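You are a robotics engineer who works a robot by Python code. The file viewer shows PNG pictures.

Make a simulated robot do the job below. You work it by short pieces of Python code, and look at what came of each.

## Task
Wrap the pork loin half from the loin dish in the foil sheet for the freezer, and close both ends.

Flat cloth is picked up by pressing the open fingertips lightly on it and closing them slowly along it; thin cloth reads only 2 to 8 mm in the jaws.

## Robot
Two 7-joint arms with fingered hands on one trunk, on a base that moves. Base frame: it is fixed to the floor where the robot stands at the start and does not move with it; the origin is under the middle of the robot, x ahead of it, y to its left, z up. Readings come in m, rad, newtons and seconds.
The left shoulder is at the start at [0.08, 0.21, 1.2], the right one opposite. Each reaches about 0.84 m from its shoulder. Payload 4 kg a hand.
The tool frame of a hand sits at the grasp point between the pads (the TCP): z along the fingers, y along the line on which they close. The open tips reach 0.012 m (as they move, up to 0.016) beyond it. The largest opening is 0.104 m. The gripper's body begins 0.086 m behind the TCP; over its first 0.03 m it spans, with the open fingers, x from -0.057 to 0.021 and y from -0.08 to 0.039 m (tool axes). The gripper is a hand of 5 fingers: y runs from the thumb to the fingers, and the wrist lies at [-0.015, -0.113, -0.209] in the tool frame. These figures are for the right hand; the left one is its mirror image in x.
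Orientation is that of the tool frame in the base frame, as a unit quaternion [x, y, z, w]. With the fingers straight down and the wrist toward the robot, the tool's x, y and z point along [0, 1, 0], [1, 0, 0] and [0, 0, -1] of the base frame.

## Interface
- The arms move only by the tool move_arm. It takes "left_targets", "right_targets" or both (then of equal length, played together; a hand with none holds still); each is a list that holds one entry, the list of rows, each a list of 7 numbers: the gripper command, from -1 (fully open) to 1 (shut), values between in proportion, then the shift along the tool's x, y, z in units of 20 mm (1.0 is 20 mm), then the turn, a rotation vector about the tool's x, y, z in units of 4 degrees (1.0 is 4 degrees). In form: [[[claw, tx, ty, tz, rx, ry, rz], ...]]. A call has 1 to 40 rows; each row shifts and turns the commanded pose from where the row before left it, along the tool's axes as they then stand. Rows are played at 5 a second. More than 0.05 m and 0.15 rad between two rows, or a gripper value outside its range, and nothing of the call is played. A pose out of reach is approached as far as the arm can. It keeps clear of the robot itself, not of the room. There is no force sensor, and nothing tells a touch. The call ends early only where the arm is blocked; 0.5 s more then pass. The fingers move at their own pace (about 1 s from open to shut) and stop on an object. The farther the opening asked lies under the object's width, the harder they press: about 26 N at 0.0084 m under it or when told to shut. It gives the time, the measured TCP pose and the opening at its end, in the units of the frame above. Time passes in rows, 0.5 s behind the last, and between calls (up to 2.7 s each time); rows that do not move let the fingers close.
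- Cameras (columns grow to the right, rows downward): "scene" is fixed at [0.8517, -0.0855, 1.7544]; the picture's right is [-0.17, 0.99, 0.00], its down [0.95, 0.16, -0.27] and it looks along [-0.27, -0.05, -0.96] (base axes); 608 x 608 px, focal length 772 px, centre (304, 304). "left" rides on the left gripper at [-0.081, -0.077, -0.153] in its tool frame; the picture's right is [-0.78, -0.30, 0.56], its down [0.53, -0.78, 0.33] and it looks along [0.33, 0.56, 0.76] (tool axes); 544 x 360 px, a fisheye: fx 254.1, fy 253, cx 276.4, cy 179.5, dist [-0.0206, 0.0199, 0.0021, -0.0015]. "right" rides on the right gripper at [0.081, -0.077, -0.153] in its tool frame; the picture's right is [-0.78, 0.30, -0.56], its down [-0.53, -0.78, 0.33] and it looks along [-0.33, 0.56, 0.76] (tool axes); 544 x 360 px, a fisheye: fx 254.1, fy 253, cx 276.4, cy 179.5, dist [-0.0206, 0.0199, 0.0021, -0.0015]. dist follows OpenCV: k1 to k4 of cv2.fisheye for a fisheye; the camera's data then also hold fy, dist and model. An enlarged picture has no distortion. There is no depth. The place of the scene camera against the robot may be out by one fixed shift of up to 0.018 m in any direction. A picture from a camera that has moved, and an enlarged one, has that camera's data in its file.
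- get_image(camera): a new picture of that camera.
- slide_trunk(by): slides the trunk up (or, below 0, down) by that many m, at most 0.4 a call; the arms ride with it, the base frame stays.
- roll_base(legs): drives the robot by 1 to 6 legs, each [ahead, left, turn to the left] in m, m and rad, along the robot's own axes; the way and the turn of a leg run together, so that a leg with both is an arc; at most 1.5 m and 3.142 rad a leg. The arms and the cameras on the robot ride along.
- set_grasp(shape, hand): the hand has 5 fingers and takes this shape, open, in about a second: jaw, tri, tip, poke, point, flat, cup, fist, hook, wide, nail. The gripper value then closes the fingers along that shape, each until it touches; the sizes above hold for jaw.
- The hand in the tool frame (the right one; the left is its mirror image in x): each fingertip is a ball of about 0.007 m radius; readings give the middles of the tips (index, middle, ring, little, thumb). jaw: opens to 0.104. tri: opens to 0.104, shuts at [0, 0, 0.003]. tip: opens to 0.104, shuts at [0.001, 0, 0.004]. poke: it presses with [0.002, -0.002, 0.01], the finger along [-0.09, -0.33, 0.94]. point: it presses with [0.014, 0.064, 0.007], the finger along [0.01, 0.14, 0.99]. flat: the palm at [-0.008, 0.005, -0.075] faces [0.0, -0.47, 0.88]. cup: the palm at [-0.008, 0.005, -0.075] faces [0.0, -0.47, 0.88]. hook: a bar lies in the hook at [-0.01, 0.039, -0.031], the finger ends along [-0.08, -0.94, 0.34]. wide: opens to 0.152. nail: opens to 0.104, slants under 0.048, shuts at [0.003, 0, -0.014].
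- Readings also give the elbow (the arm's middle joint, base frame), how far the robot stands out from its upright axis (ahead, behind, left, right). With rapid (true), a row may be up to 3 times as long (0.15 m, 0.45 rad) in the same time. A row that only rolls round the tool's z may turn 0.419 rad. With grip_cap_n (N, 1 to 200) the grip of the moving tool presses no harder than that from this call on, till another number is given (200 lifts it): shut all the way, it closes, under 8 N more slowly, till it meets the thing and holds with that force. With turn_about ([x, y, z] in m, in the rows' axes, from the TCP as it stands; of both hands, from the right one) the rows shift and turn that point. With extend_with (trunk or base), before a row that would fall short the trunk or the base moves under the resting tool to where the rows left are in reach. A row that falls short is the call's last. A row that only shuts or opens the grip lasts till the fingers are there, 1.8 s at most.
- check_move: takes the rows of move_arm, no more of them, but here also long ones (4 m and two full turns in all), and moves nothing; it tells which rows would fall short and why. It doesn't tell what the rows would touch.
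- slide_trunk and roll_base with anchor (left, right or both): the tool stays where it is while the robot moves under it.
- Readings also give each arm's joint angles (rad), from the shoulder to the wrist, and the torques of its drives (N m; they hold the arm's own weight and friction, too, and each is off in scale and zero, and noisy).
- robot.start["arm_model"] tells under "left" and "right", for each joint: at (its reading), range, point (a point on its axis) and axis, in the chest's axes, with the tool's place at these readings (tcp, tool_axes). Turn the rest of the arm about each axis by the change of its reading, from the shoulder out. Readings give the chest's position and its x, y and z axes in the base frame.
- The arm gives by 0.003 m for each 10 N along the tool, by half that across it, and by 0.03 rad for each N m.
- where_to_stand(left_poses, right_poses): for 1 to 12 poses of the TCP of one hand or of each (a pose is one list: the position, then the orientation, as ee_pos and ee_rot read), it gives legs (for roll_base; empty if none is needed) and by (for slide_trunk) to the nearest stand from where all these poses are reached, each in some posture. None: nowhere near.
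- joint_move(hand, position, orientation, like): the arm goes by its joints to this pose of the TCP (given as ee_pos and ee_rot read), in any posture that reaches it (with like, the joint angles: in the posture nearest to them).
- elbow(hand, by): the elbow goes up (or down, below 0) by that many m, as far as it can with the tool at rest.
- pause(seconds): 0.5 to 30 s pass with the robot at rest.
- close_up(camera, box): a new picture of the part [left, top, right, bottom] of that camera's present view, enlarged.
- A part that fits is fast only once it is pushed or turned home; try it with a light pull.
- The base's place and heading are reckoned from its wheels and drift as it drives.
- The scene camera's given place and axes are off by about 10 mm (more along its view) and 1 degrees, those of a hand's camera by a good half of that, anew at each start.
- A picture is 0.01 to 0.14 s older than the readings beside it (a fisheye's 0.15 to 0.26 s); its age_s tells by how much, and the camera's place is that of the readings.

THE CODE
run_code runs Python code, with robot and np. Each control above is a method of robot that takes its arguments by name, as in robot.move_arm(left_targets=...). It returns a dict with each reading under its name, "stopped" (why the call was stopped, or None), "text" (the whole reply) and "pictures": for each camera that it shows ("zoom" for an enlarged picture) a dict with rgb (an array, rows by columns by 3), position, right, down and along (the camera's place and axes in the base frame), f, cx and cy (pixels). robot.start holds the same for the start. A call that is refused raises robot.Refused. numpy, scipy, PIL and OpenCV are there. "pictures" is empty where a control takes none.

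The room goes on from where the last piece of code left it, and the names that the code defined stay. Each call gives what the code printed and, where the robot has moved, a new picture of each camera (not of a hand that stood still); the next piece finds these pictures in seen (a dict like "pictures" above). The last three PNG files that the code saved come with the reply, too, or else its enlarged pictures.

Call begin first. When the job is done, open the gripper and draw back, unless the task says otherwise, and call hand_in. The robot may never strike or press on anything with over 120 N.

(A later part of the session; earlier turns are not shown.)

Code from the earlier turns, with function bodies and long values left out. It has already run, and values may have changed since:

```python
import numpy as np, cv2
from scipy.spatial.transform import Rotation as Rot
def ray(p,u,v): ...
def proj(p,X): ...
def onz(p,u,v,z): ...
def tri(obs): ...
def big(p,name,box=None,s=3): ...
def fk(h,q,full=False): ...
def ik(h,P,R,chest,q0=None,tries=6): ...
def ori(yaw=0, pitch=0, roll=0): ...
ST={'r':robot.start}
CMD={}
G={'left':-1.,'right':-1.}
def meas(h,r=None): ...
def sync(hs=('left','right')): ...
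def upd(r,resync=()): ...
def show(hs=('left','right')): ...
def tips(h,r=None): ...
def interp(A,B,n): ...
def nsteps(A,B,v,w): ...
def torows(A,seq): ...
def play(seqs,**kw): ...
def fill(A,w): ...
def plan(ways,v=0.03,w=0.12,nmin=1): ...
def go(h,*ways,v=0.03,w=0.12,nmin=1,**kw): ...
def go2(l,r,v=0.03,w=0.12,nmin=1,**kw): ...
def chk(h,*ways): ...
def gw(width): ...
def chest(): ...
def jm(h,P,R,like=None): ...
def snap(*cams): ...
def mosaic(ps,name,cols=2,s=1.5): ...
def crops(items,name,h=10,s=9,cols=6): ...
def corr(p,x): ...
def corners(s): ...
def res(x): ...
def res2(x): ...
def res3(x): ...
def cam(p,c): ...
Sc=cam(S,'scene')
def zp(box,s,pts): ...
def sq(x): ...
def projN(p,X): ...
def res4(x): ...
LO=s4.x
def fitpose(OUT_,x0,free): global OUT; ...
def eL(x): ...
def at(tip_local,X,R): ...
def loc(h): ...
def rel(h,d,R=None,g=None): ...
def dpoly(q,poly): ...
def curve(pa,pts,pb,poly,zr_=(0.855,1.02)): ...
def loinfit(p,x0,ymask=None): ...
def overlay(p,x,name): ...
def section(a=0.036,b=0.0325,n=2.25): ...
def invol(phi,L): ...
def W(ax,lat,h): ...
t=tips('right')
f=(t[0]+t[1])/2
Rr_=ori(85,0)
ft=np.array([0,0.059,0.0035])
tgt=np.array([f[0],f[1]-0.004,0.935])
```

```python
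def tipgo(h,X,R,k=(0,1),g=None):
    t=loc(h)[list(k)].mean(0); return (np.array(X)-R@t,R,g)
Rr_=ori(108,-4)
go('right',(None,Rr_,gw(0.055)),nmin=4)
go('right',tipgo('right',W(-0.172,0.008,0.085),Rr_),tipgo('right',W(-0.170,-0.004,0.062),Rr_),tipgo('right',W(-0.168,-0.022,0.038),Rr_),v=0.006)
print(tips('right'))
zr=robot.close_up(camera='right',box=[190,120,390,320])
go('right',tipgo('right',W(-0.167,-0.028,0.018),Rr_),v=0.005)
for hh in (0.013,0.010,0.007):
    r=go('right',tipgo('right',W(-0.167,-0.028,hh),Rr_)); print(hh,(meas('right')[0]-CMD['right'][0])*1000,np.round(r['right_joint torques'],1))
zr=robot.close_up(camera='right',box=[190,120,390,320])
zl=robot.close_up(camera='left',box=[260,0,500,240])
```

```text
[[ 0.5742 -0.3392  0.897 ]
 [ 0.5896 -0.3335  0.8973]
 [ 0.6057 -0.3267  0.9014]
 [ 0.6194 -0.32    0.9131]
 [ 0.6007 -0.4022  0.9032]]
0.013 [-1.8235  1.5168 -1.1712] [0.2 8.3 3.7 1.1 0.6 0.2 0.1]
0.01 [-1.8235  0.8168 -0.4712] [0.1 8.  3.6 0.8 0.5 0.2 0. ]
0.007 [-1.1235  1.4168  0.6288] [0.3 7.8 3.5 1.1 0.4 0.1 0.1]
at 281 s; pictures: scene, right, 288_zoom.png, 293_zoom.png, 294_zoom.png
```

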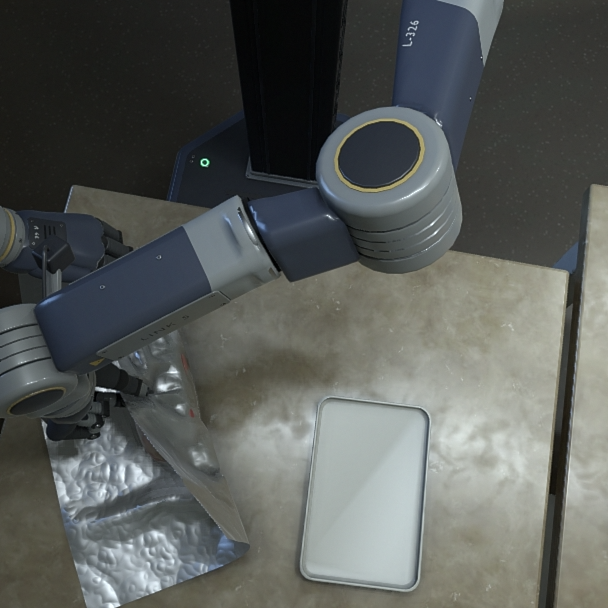

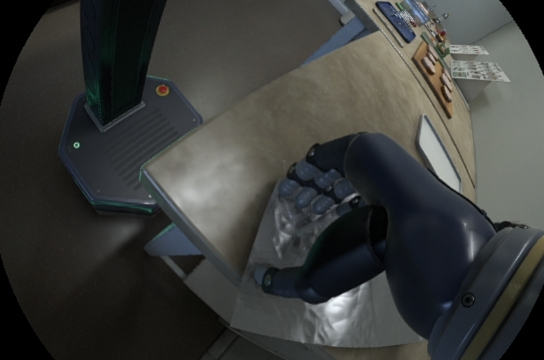

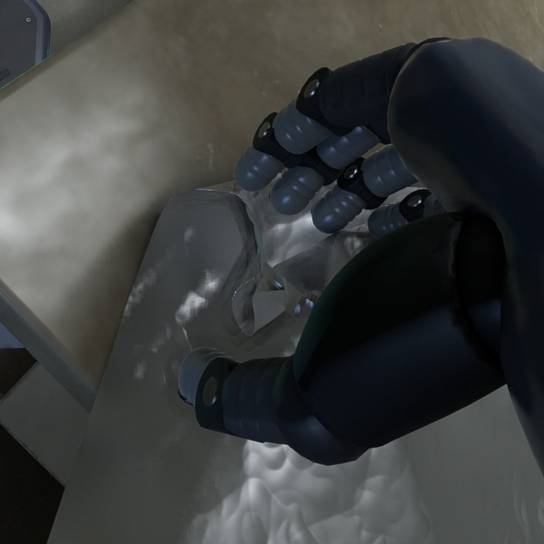

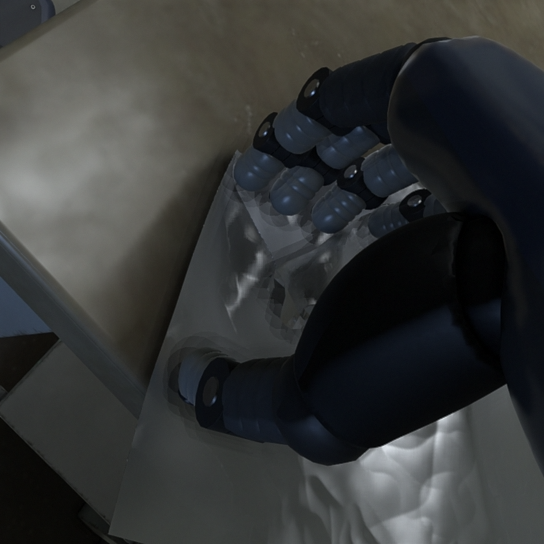

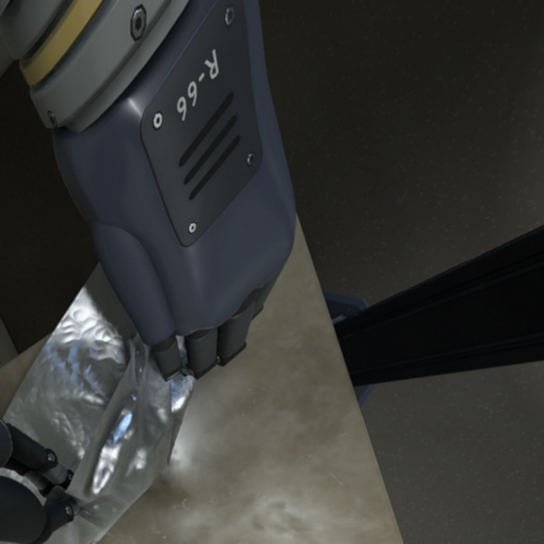

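```python
r=go('right',rel('right',[0,0,-0.002])); print((meas('right')[0]-CMD['right'][0])*1000,np.round(r['right_joint torques'],1))
def about(h,c,deg,n=6):
    P,R=CMD[h]; out=[]
    for a in np.linspace(0,deg,n+1)[1:]:
        Z=Rot.from_euler('z',a,degrees=True).as_matrix(); out.append((np.array(c)+Z@(P-np.array(c)),Z@R))
    return out
r=go('right',*about('right',[.732,-.245,0],-20),v=0.005); print((meas('right')[0]-CMD['right'][0])*1000,np.round(r['right_joint torques'],1)); show()
```

```text
[-1.2235  1.9168  2.1288] [ 0.3  7.8  2.4  0.4 -0.1 -0.1  0. ]
[-0.6873  1.6573  1.1288] [-0.7  6.2  1.6  0.8  0.3 -0.   0.1]
left P [ 0.7434 -0.2627  0.9391] err [ 0.3259 -2.1808  0.6   ] rot [ 0.1  0.1 -0.1] w 0.0008 q [-0.23  1.67 -1.94  0.78  1.9  -1.4  -0.44] elb [ 0.61 -0.05  1.24]
right P [ 0.558  -0.3199  0.8735] err [-0.6873  1.6573  1.1288] rot [ 0.6 -0.1 -0.2] w 0.055 q [ 1.22  0.7  -1.58  2.06  1.19 -1.52 -0.78] elb [ 0.36 -0.61  0.97]
at 290 s; pictures: scene, right
```

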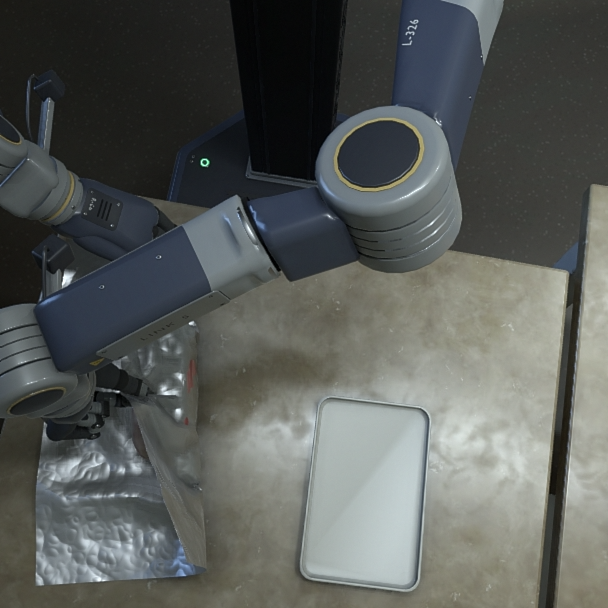

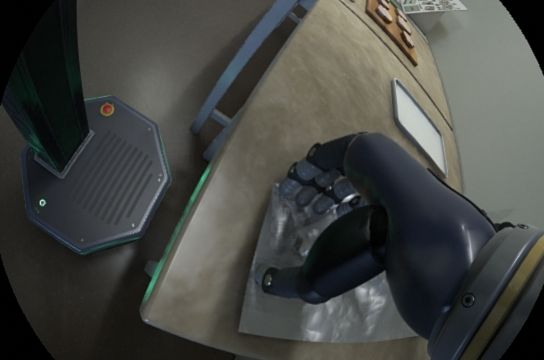

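```python
Rl=CMD['left'][1]
go('left',(CMD['left'][0]+Rl[:,1]*0.004,None,gw(0.022)),nmin=5)
z=robot.close_up(camera='left',box=[180,130,360,310])
go('left',(CMD['left'][0]-Rl[:,2]*0.015,None,gw(0.03)),v=0.004)
z=robot.close_up(camera='left',box=[180,130,360,310])
go('left',(CMD['left'][0]-Rl[:,2]*0.015,),v=0.004)
z=robot.close_up(camera='left',box=[180,130,360,310])
```

```text
at 295 s; pictures: scene, left, 300_zoom.png, 302_zoom.png, 304_zoom.png
```

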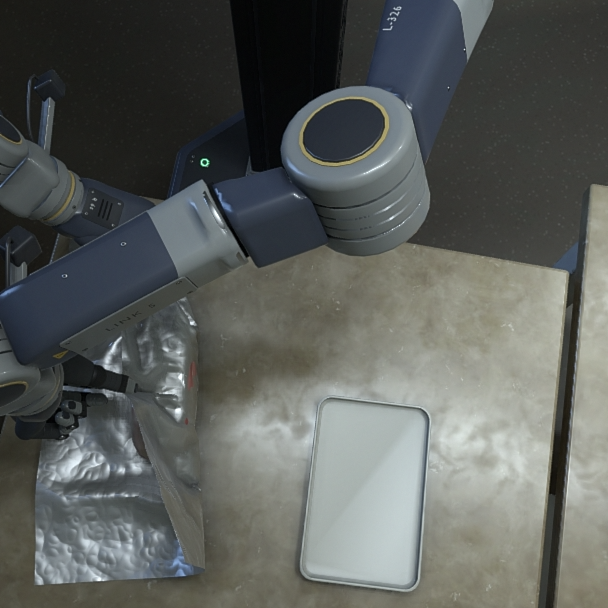

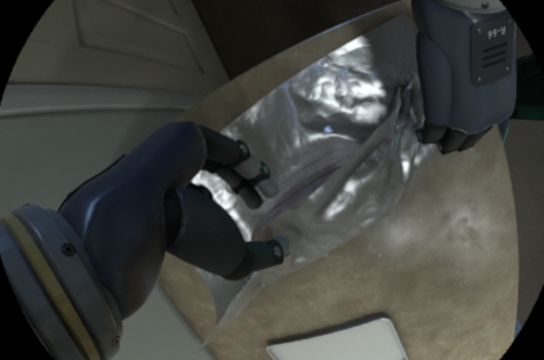

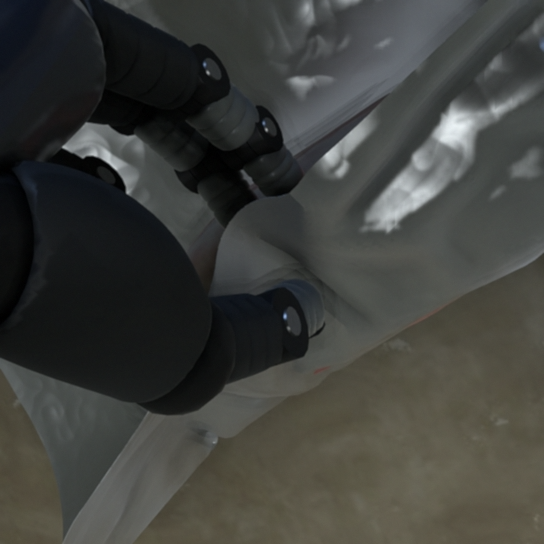

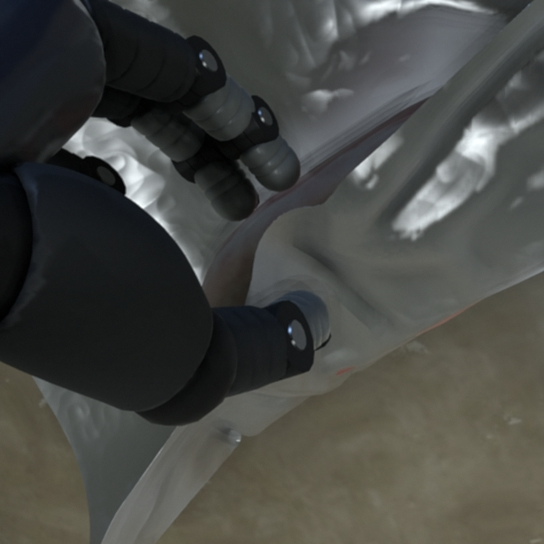

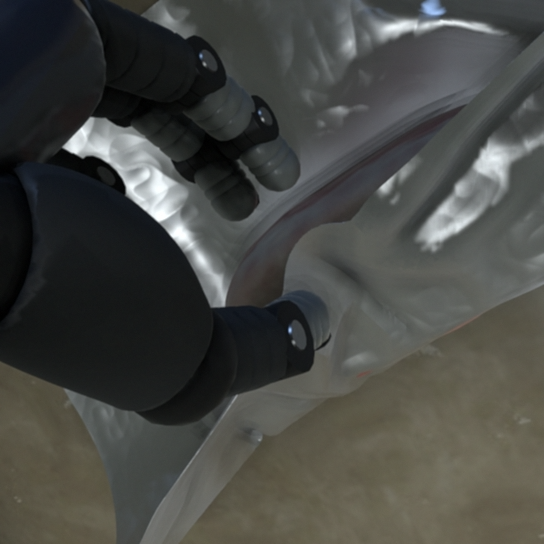

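```python
go('left',rel('left',[0,0,0.04]),v=0.01)
go('left',([.76,-0.15,1.04],ori(-80,-10)),([.76,-0.03,1.0],ori(-70,15)),v=0.025)
show()
zs=robot.close_up(camera='scene',box=[0,220,388,608])['pictures']['zoom']
zl=robot.close_up(camera='left',box=[170,20,450,300])['pictures']['zoom']
```

```text
left P [ 0.7595 -0.0273  1.    ] err [-0.5  2.7  0. ] rot [ 0.1 -0.1 -0.2] w 0.0304 q [ 1.02  1.45 -1.52  1.44  2.18 -1.02 -1.03] elb [0.45 0.27 1.16]
right P [ 0.5569 -0.3192  0.8739] err [-1.7873  2.3573  1.5288] rot [ 0.4  0.1 -0.2] w 0.0542 q [ 1.22  0.72 -1.58  2.05  1.2  -1.51 -0.78] elb [ 0.37 -0.61  0.97]
at 299 s; pictures: scene, left, 308_zoom.png, 309_zoom.png
```

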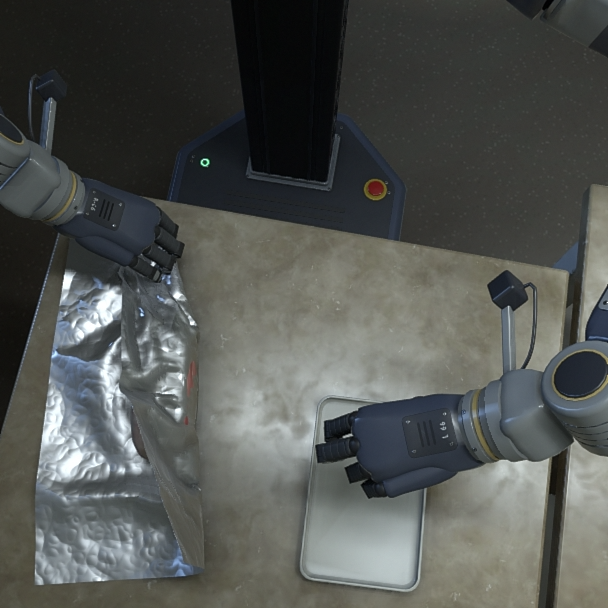

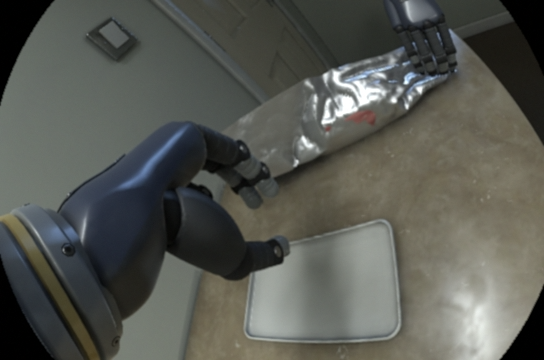

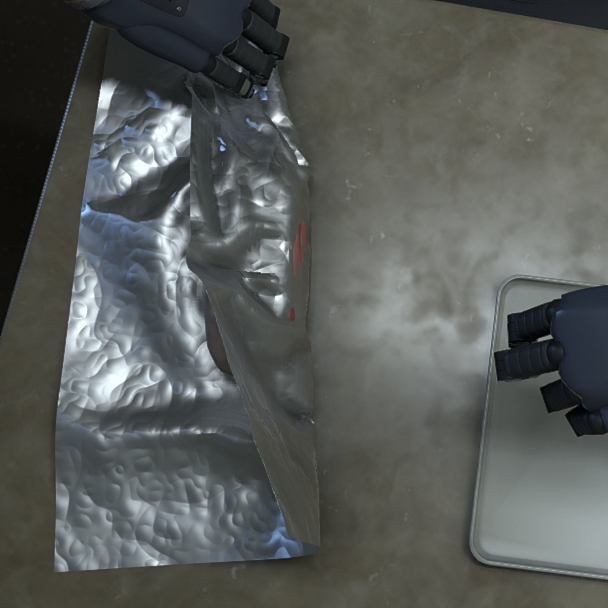

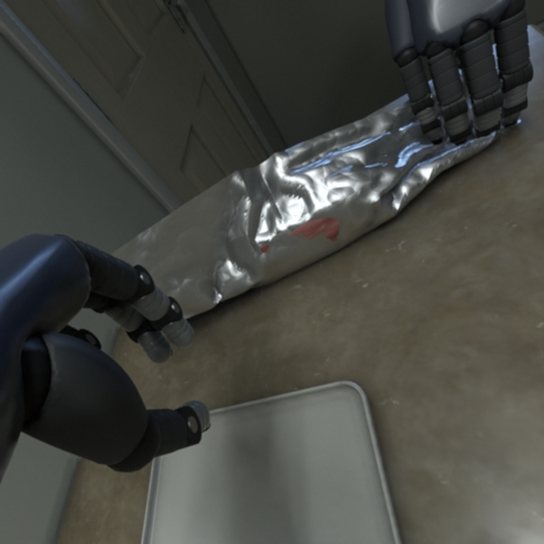

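```python
for n,(u,v) in dict(fr=(35,584),r1=(47,400),r2=(65,265),foldfar=(204,570)).items(): print(n,onz(Sc,u,v,0.8615))
print([onz(Sc,185,565,z) for z in (.93,.95,.97)])
z=robot.close_up(camera='left',box=[310,85,400,150])
r=upd(robot.set_grasp(shape='flat',hand='left')); G['left']=-1
go('left',([.80,-0.03,0.975],ori(-55,0)),v=0.02); show(['left']); print(tips('left'))
zl=robot.close_up(camera='left',box=[170,60,450,340])['pictures']['zoom']
zs=robot.close_up(camera='scene',box=[20,380,248,608])['pictures']['zoom']
```

```text
fr [ 0.9543 -0.3479  0.8615]
r1 [ 0.7571 -0.3836  0.8615]
r2 [ 0.5944 -0.4019  0.8615]
foldfar [ 0.9114 -0.1694  0.8615]
[array([ 0.9037, -0.1822,  0.93  ]), array([ 0.902 , -0.1796,  0.95  ]), array([ 0.9003, -0.1771,  0.97  ])]
left P [ 0.8013 -0.0307  0.9759] err [ 1.3 -0.7  0.9] rot [-0.3  0.  -0.1] w 0.0 q [ 0.83  1.66 -1.72  1.37  2.04 -0.87 -0.59] elb [0.5  0.24 1.23]
[[ 0.8466 -0.1154  1.0005]
 [ 0.8702 -0.1127  0.9975]
 [ 0.8833 -0.0903  0.9977]
 [ 0.8896 -0.0615  1.012 ]
 [ 0.8001 -0.1002  1.0225]]
at 301 s; pictures: scene, left, 311_zoom.png, 314_zoom.png, 315_zoom.png
```

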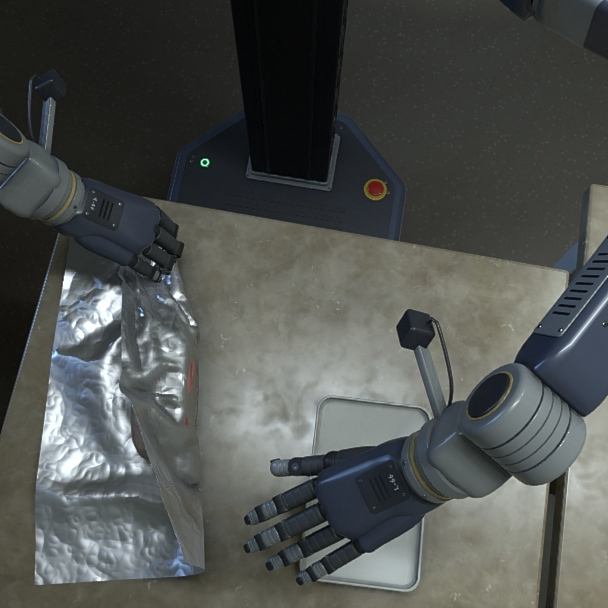

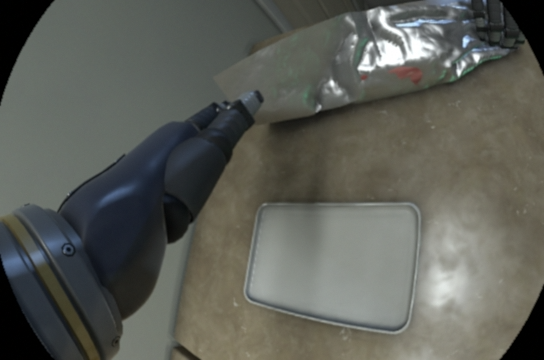

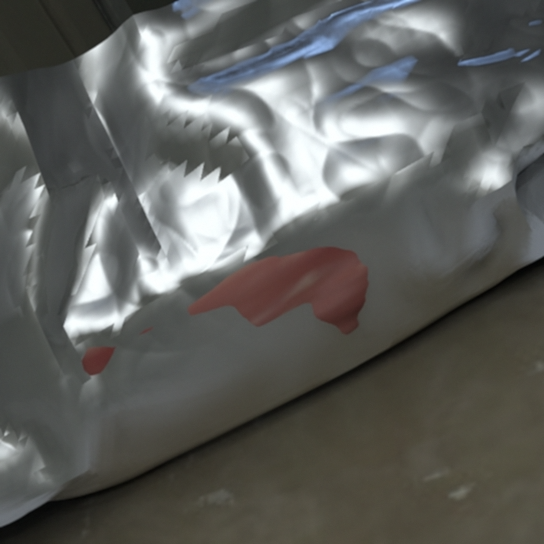

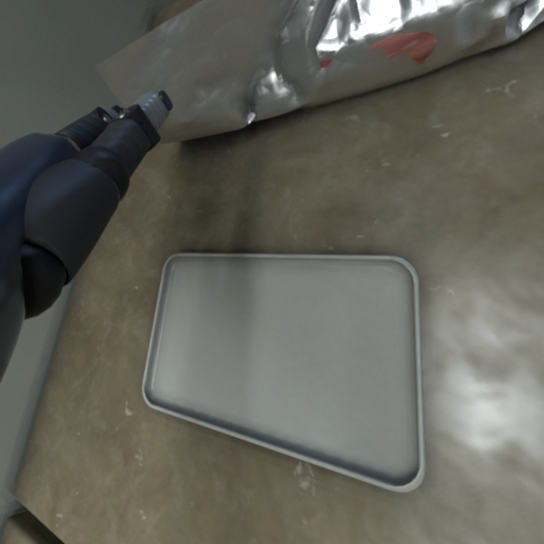

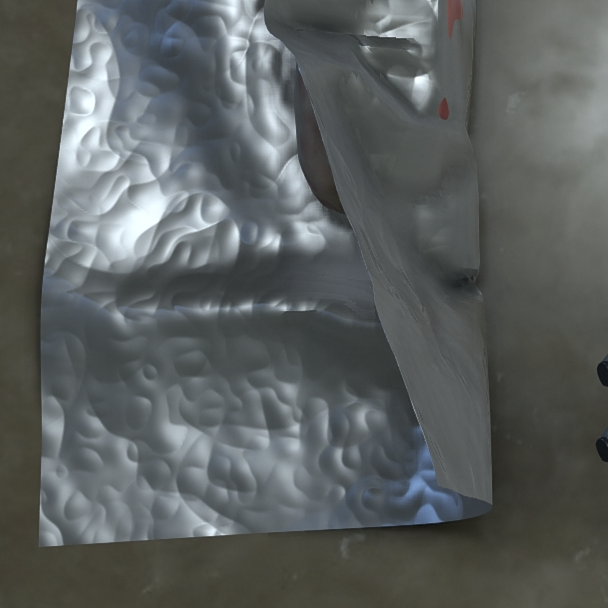

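```python
X,e=tri([(cam(zs,'scene'),439,484),(cam(zl,'left'),95,65)]); 
FR={'c':np.array([.735,-.238,.8605]),'psi':8.5}
def invW(X):
    d=np.array(X)-FR['c']; ps=np.radians(FR['psi']); return np.array([d[0]*np.cos(ps)+d[1]*np.sin(ps),-d[0]*np.sin(ps)+d[1]*np.cos(ps),d[2]])
print(X,e,invW(X),invW(onz(Sc,204,570,.88)))
Rl=ori(-58,0,-8)
print((loc('left')-loc('left')[1])@Rl.T)
path=[(0.155,0.075,0.085),(0.155,0.045,0.083),(0.155,0.015,0.072),(0.155,-0.008,0.052),(0.155,-0.022,0.025)]
chk('left',*[tipgo('left',W(*p),Rl,k=(1,)) for p in path])
```

```text
[ 0.895  -0.1732  1.003 ] [0.0007, 0.0007] [0.1678 0.0404 0.1425] [0.1833 0.0439 0.0195]
[[-0.0232 -0.0012  0.0059]
 [ 0.      0.      0.    ]
 [ 0.0141  0.0217 -0.003 ]
 [ 0.0233  0.051   0.0083]
 [-0.0661  0.0181  0.0318]]
every row is in reach
left fingertips at the last pose, as now bent (base frame): [[0.868, -0.24, 0.891], [0.892, -0.238, 0.885], [0.905, -0.216, 0.882], [0.915, -0.187, 0.894], [0.825, -0.219, 0.918]]
at 301 s; pictures: scene
```

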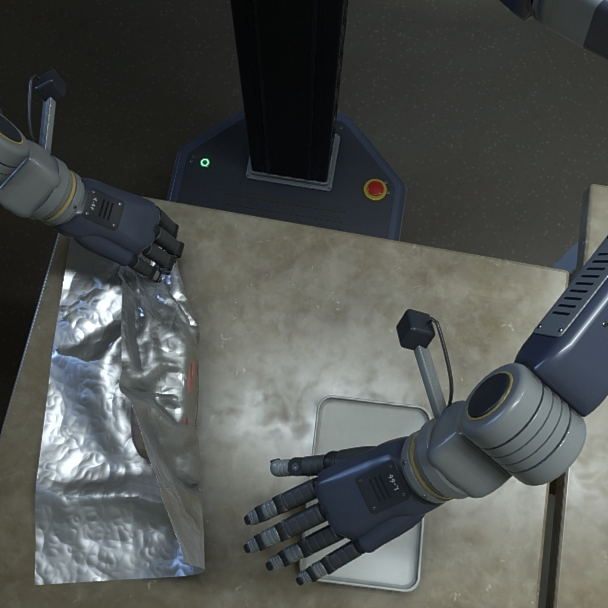

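```python
Rl=ori(-62,0,-14)
path=[(0.143,0.085,0.112),(0.143,0.048,0.105),(0.144,0.012,0.096),(0.145,-0.018,0.076),(0.147,-0.036,0.050)]
go('left',*[tipgo('left',W(*p),Rl,k=(1,)) for p in path],v=0.008); show(); print(tips('left'))
z=robot.close_up(camera='left',box=[150,0,410,260])
```

```text
left P [ 0.8228 -0.1655  0.8901] err [-0.0783 -1.1756 -2.031 ] rot [-0.  -0.   0.2] w 0.0 q [ 0.37  1.41 -1.72  0.88  2.16 -0.97 -0.73] elb [0.58 0.13 1.15]
right P [ 0.5578 -0.3188  0.8737] err [-0.8873  2.7573  1.3288] rot [ 0.6  0.  -0.2] w 0.0546 q [ 1.22  0.71 -1.58  2.05  1.19 -1.51 -0.77] elb [ 0.37 -0.61  0.98]
[[ 0.8634 -0.2521  0.9165]
 [ 0.8854 -0.2514  0.9084]
 [ 0.9018 -0.234   0.9055]
 [ 0.9131 -0.2032  0.9119]
 [ 0.8255 -0.2277  0.9457]]
at 307 s; pictures: scene, left, 320_zoom.png
```

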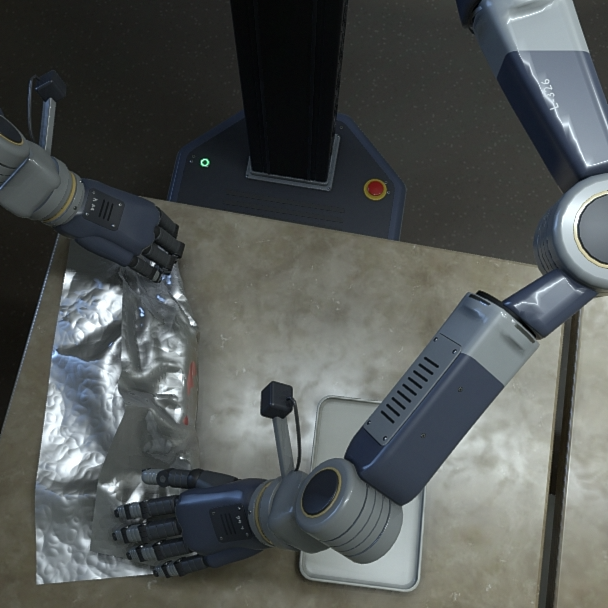

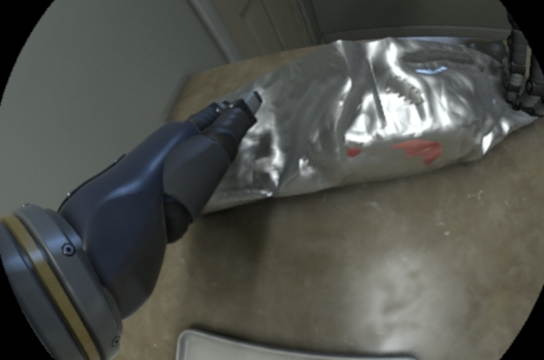

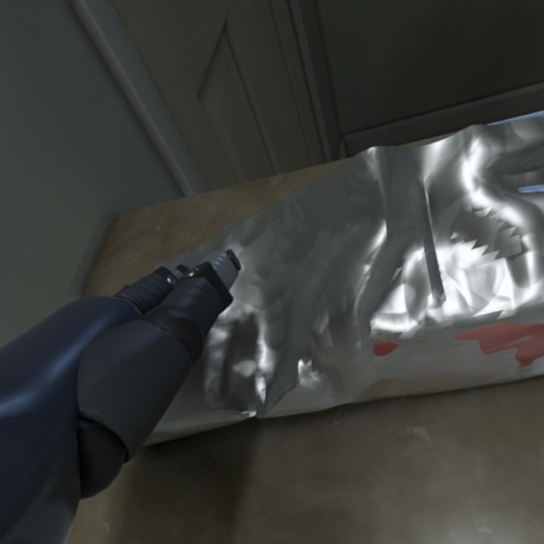

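```python
go('left',tipgo('left',W(0.149,-0.040,0.028),Rl,k=(1,)),tipgo('left',W(0.150,-0.040,0.0115),Rl,k=(1,)),v=0.005)
print(tips('left'),(meas('left')[0]-CMD['left'][0])*1000)
s1=snap('scene','left')
go('left',tipgo('left',W(0.150,-0.036,0.035),Rl,k=(1,)),v=0.008)
go('left',tipgo('left',W(0.150,0.008,0.05),Rl,k=(1,)),v=0.01)
s2=snap('scene','left')
mosaic([s1['scene'],s2['scene']],'m.png',s=1)
```

```text
[[ 0.8669 -0.2572  0.88  ]
 [ 0.8889 -0.2565  0.8719]
 [ 0.9053 -0.2391  0.869 ]
 [ 0.9166 -0.2083  0.8754]
 [ 0.829  -0.2328  0.9092]] [-0.6908 -1.3588 -0.1764]
at 313 s; pictures: scene, left, m.png
```

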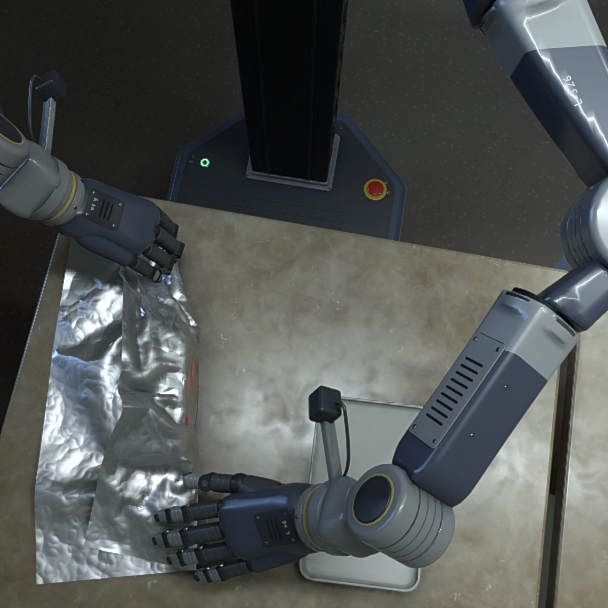

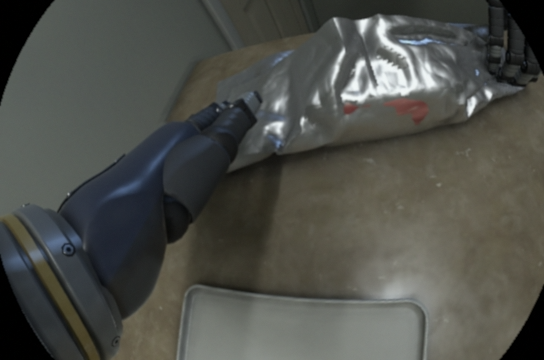

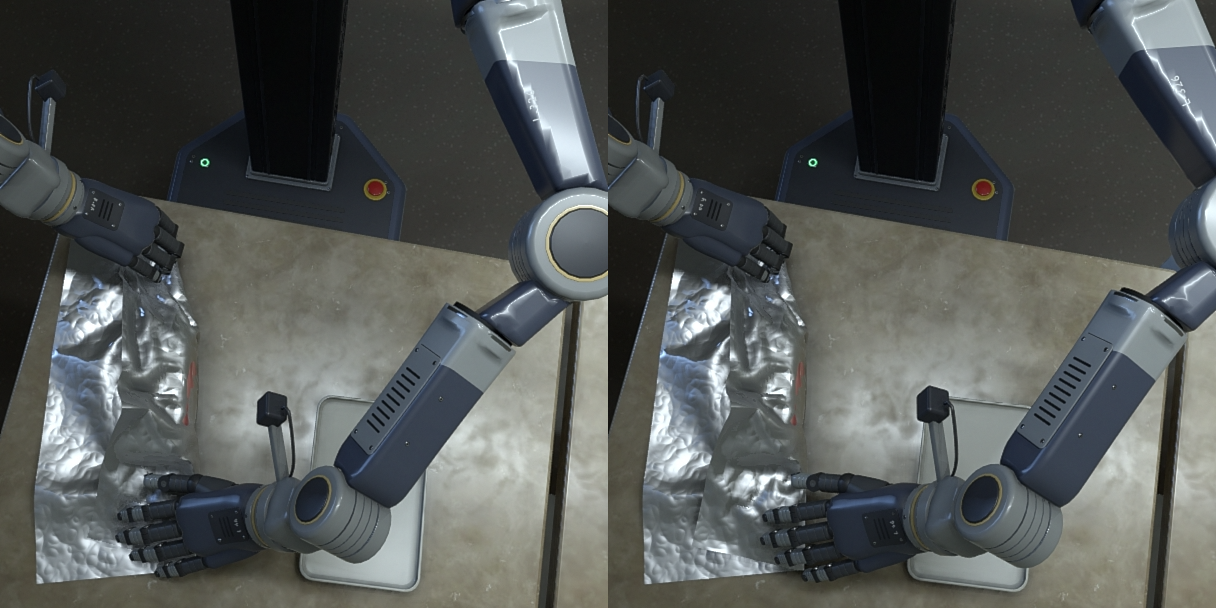

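```python
print('table edge',[onz(Sc,u,v,0.86) for u,v in [(73,186),(37,315),(0,447)]])
go('left',tipgo('left',W(0.150,0.004,0.02),Rl,k=(1,)),tipgo('left',W(0.150,0.004,0.0075),Rl,k=(1,)),v=0.005)
print(tips('left'),(meas('left')[0]-CMD['left'][0])*1000,ST['r']['left_joint torques'])
def rigid(h,c0,c1,deg,n=8):
    P,R=CMD[h]; out=[]; c0=np.array(list(c0)+[0.]); c1=np.array(list(c1)+[0.])
    for s in np.linspace(0,1,n+1)[1:]:
        Z=Rot.from_euler('z',deg*s,degrees=True).as_matrix(); out.append((c0+(c1-c0)*s+Z@(P-c0),Z@R))
    return out
wl=rigid('left',[.735,-.238],[.728,-.298],-8); wr=rigid('right',[.735,-.238],[.728,-.298],-8)
chk('left',wl[-1])
```

```text
table edge [array([ 0.4917, -0.417 ,  0.86  ]), array([ 0.6602, -0.4205,  0.86  ]), array([ 0.8176, -0.4238,  0.86  ])]
[[ 0.8598 -0.2132  0.8768]
 [ 0.8819 -0.2126  0.8688]
 [ 0.8993 -0.1947  0.8663]
 [ 0.9097 -0.1644  0.8723]
 [ 0.8218 -0.1887  0.9058]] [-0.9872 -0.8755  0.3236] [1.02, 13.31, 3.68, 2.16, 0.46, 0.27, -0.06]
every row is in reach
left fingertips at the last pose, as now bent (base frame): [[0.855, -0.292, 0.876], [0.878, -0.295, 0.867], [0.896, -0.279, 0.866], [0.912, -0.25, 0.871], [0.821, -0.262, 0.905]]
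at 316 s; pictures: scene, left
```

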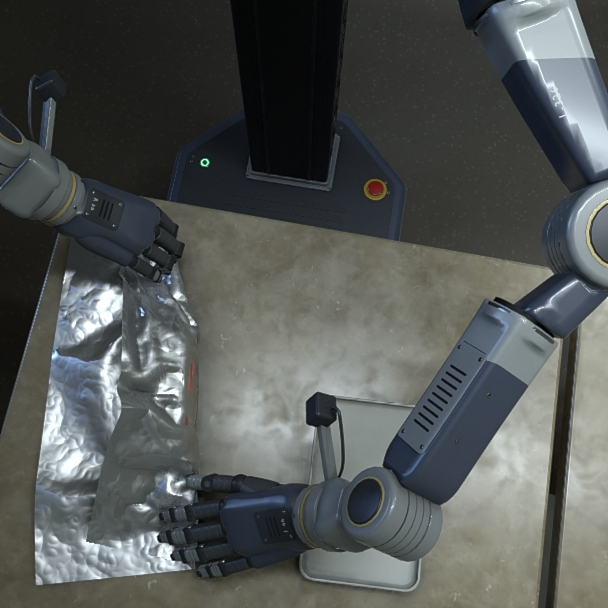

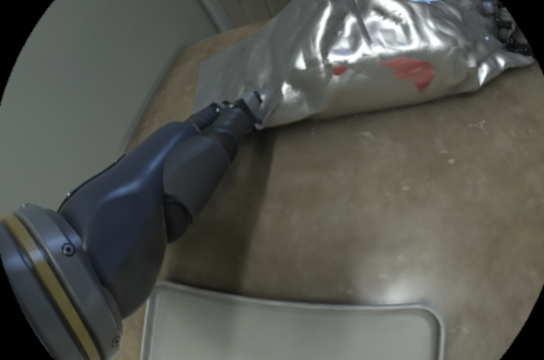

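```python
go('left',rel('left',[0,0,-0.003])); go('left',rel('left',[0,0.004,0.05]),v=0.01)
Rl=ori(-84,0,-6)
go('left',tipgo('left',W(0.10,0.09,0.08),Rl,k=(1,)),tipgo('left',W(0.0,0.07,0.06),Rl,k=(1,)),tipgo('left',W(0.0,0.062,0.022),Rl,k=(1,)),v=0.02)
go('left',tipgo('left',W(0.0,0.043,0.022),Rl,k=(1,)),v=0.005)
print(tips('left')); show()
z=robot.close_up(camera='scene',box=[20,250,320,600])
```

```text
[[ 0.7067 -0.1895  0.8891]
 [ 0.7282 -0.1972  0.8838]
 [ 0.7509 -0.187   0.8837]
 [ 0.7713 -0.1632  0.8937]
 [ 0.6772 -0.153   0.9152]]
left P [ 0.7056 -0.0936  0.8639] err [-0.2395 -1.6108  1.4699] rot [ 0.1  0.2 -0.1] w 0.0 q [ 0.76  1.36 -1.78  1.38  2.02 -1.   -1.02] elb [0.51 0.22 1.14]
right P [ 0.5577 -0.3188  0.8742] err [-0.9873  2.7573  1.8288] rot [ 0.6 -0.1 -0.1] w 0.0546 q [ 1.22  0.71 -1.58  2.05  1.19 -1.51 -0.78] elb [ 0.36 -0.61  0.97]
at 323 s; pictures: scene, left, 339_zoom.png
```

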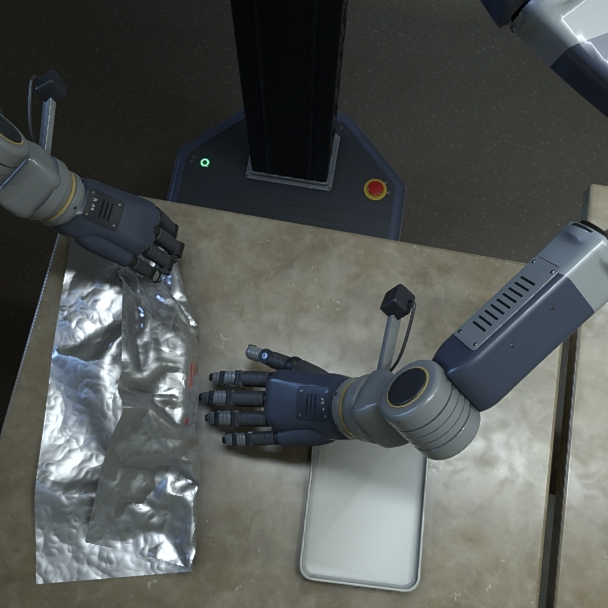

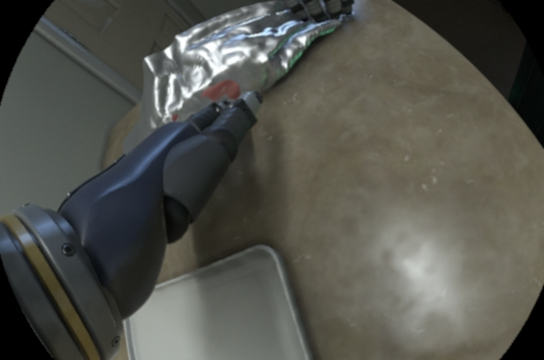

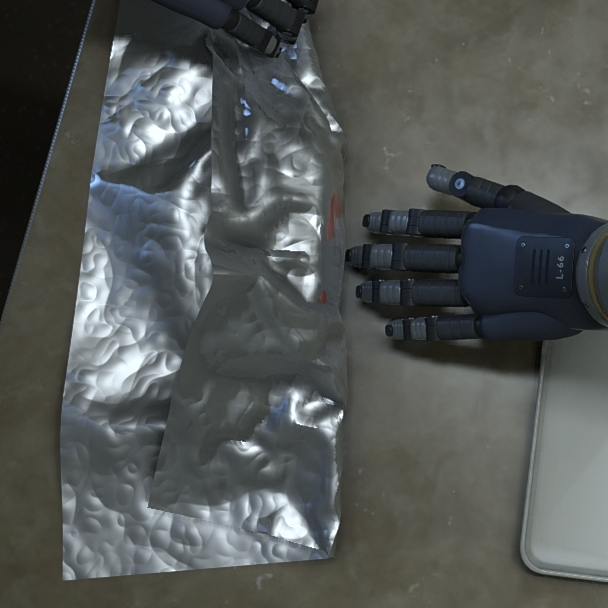

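```python
go('left',rel('left',[0.002,-0.004,0]),v=0.004)
wl=rigid('left',[.735,-.238],[.735,-.298],-8,n=14); wr=rigid('right',[.735,-.238],[.735,-.298],-8,n=14)
go2(wl,wr,v=0.008); show()
```

```text
left P [ 0.726  -0.1546  0.8619] err [-1.8679 -1.0088 -0.5301] rot [-0.1  0.3  0.1] w 0.0 q [ 0.51  1.34 -1.74  1.18  2.06 -1.06 -1.11] elb [0.56 0.16 1.14]
right P [ 0.548  -0.3519  0.8742] err [-0.7742  4.3062  1.8288] rot [ 0.4 -0.2  0. ] w 0.0547 q [ 1.46  0.7  -1.68  2.13  1.17 -1.51 -0.77] elb [ 0.32 -0.61  0.97]
at 328 s; pictures: scene, right, left
```

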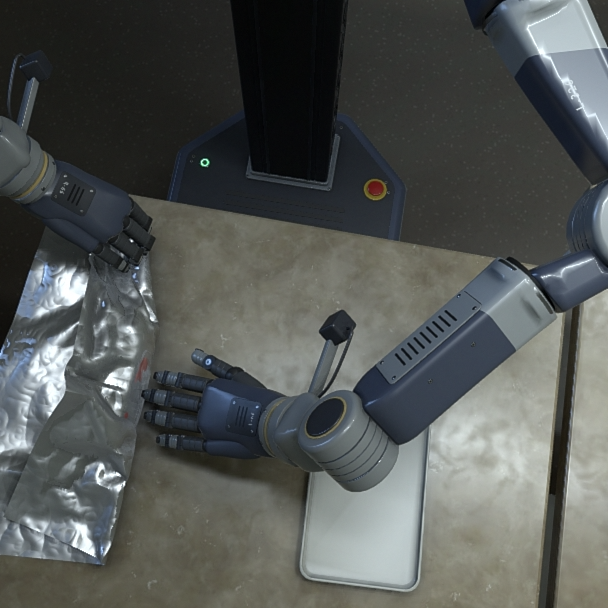

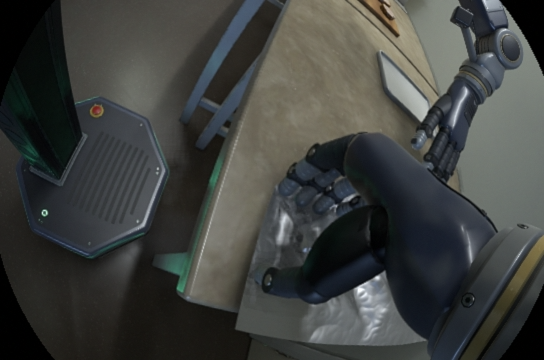

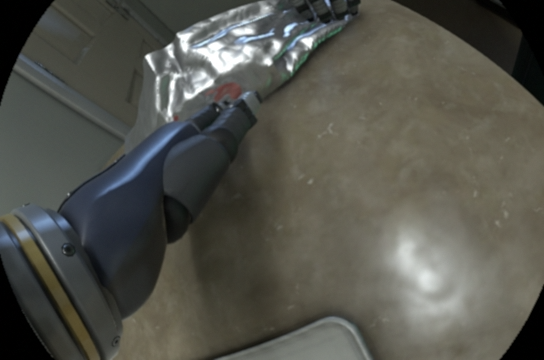

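```python
FR={'c':np.array([.733,-.298,.8605]),'psi':0.5}
go('right',rel('right',[0,0,0.03]),v=0.006)
z=robot.close_up(camera='right',box=[190,120,410,340])
go('right',([.60,-0.44,0.97],ori(80,10),-1),v=0.02)
r=upd(robot.set_grasp(shape='tri',hand='right')); G['right']=-1
chk('right',([.73,-0.50,0.93],ori(75,35)))
go('right',([.74,-0.49,0.95],ori(65,30),gw(0.04)),v=0.025); show()
zr=robot.close_up(camera='right',box=[100,20,400,320])['pictures']['zoom']
zs=robot.close_up(camera='scene',box=[0,200,380,580])['pictures']['zoom']
```

```text
every row is in reach
right fingertips at the last pose, as now bent (base frame): [[0.732, -0.449, 0.957], [0.75, -0.452, 0.959], [0.743, -0.541, 0.97], [0.752, -0.547, 0.972], [0.716, -0.544, 0.893]]
left P [ 0.7286 -0.1556  0.8626] err [ 0.7321 -2.0088  0.1699] rot [-0.1  0.3  0.2] w 0.0 q [ 0.51  1.35 -1.74  1.19  2.06 -1.06 -1.1 ] elb [0.56 0.16 1.14]
right P [ 0.7388 -0.4886  0.9498] err [-1.2  1.4 -0.2] rot [-0.3  0.3 -0. ] w 0.0398 q [ 1.19  0.86 -0.99  1.3   1.83 -1.46 -1.28] elb [ 0.38 -0.62  1.  ]
at 337 s; pictures: scene, right, 345_zoom.png, 350_zoom.png, 351_zoom.png
```

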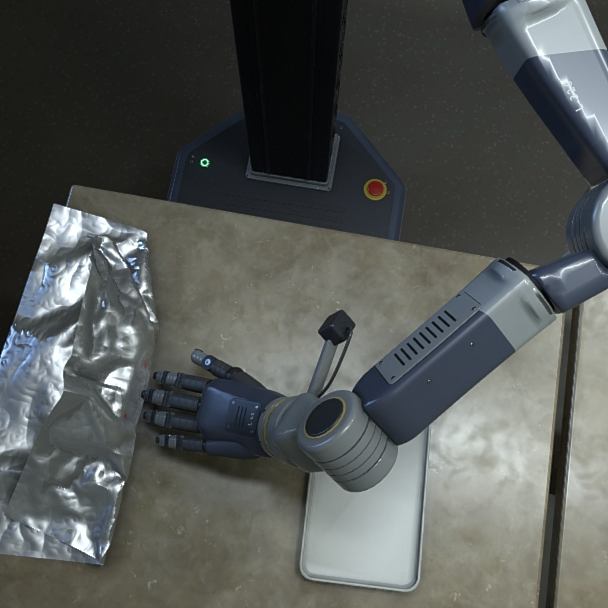

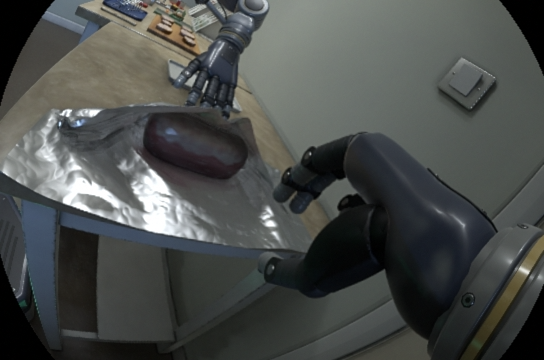

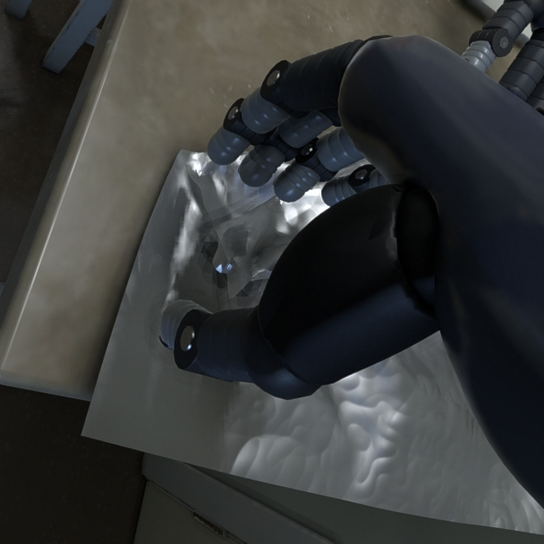

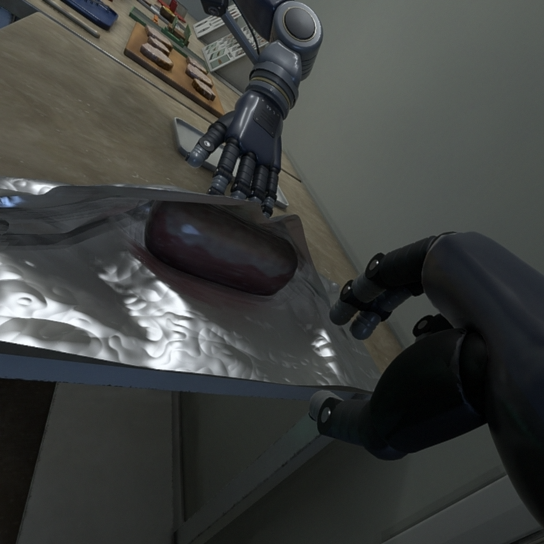

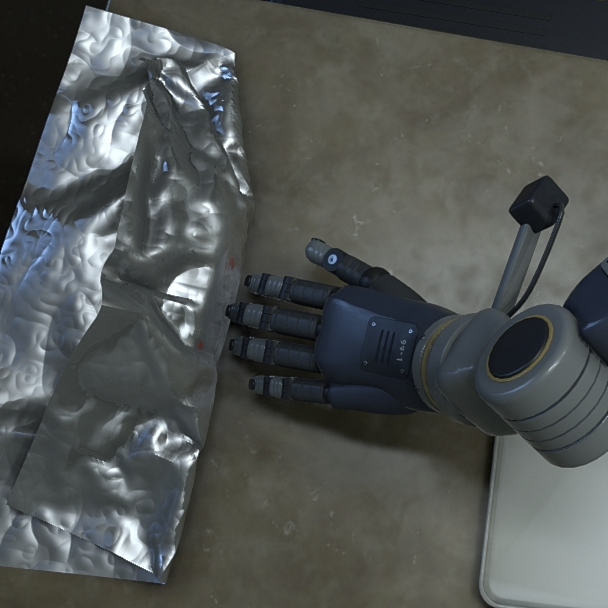

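```python
a,b=cam(zs,'scene'),cam(zr,'right')
E1=curve(a,[(150,95),(135,150),(120,215),(103,275),(102,305),(78,350),(45,420),(10,508)],b,[(0,195),(60,196),(130,196),(200,200),(250,207),(270,220),(298,215),(310,255),(335,300),(345,310)])
print(np.c_[np.array([invW(e[:3]) for e in E1]),E1[:,3]])
E2=curve(a,[(60,75),(40,140),(20,210),(2,265)],b,[(0,342),(80,357),(200,376),(260,382),(330,386),(372,392)],zr_=(0.84,0.9))
print(E2)
x0=LO.copy(); x0[:4]=[.735,-.298,.892,0]
x,e=fitpose([(b,[(145,228),(152,208),(294,248),(297,270),(272,294),(220,283),(170,268),(149,249)])],x0,[0,1,3]); print(x,e)
print([onz(b,u,v,0.8615) for u,v in [(80,357),(200,376),(260,382),(330,386)]])
```

```text
[[-0.1416 -0.0584  0.0365  0.1692]
 [-0.0936 -0.0521  0.0605  0.6405]
 [-0.0432 -0.0457  0.0795  0.1974]
 [-0.0008 -0.0457  0.0855  0.0982]
 [ 0.0197 -0.0386  0.0955  0.113 ]
 [ 0.0491 -0.0535  0.0765  0.338 ]
 [ 0.096  -0.0731  0.0505  0.3298]
 [ 0.155  -0.0846  0.0435 26.573 ]]
[[ 0.5828 -0.4323  0.881  66.1685]
 [ 0.63   -0.4418  0.863   0.1077]
 [ 0.6841 -0.4441  0.86    0.7407]
 [ 0.7264 -0.4462  0.861   0.3605]]
[ 0.7326 -0.3191  0.892   0.0688  0.0739  0.0347  0.0366  0.5973  1.0339] [ 0.8  0.5  3.6  2.6 -1.7  0.6 -0.7  1.3]
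[array([ 0.6356, -0.4412,  0.8615]), array([ 0.7036, -0.4462,  0.8615]), array([ 0.7522, -0.4464,  0.8615]), array([ 0.8323, -0.4433,  0.8615])]
at 337 s; pictures: none, as the robot has not moved
```

```python
zr=robot.close_up(camera='right',box=[130,85,270,205])['pictures']['zoom']
b=cam(zr,'right')
x0=LO.copy(); x0[:4]=[.733,-.308,.892,0.02]; x0[6]=0.031; x0[8]=0.85
overlay(b,x0,'o.png')
```

```text
at 337 s; pictures: o.png
```

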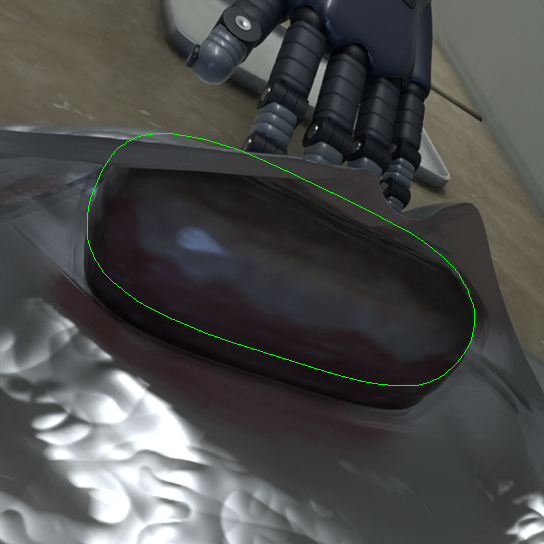

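```python
FR={'c':np.array([.733,-.308,.8605]),'psi':1.0}
Rl=ori(-86,-22,-6)
go('left',rel('left',[0,0.02,0.02]),rel('left',[0,0.02,0.10]),v=0.02)
print((loc('left')-loc('left')[1])@Rl.T)
go('left',tipgo('left',W(0.0,-0.012,0.125),Rl,k=(1,)),v=0.02)
go('left',*[tipgo('left',W(0.0,y,h),Rl,k=(1,)) for y,h in [(-0.018,0.095),(-0.027,0.072),(-0.037,0.056),(-0.043,0.042)]],v=0.006)
print(tips('left')); show(['left'])
z=robot.close_up(camera='right',box=[90,50,310,240])
go('left',tipgo('left',W(0.0,-0.050,0.05),Rl,k=(1,)),tipgo('left',W(0.0,-0.045,0.11),Rl,k=(1,)),v=0.008)
z=robot.close_up(camera='right',box=[90,50,310,240])
```

```text
[[-0.0208  0.0059  0.0101]
 [ 0.      0.      0.    ]
 [ 0.0234  0.0091  0.0044]
 [ 0.0449  0.027   0.0218]
 [-0.0483  0.0309  0.0489]]
[[ 0.7144 -0.3466  0.9138]
 [ 0.7352 -0.3526  0.9037]
 [ 0.7586 -0.3434  0.9082]
 [ 0.78   -0.3255  0.9255]
 [ 0.6868 -0.3217  0.9525]]
left P [ 0.7162 -0.2482  0.9259] err [ 1.303  -1.5617  1.0834] rot [-0.1 -0.   0.1] w 0.0 q [ 0.07  1.65 -1.85  1.12  1.98 -1.16 -0.5 ] elb [0.61 0.04 1.23]
at 347 s; pictures: scene, left, 357_zoom.png, 359_zoom.png
```

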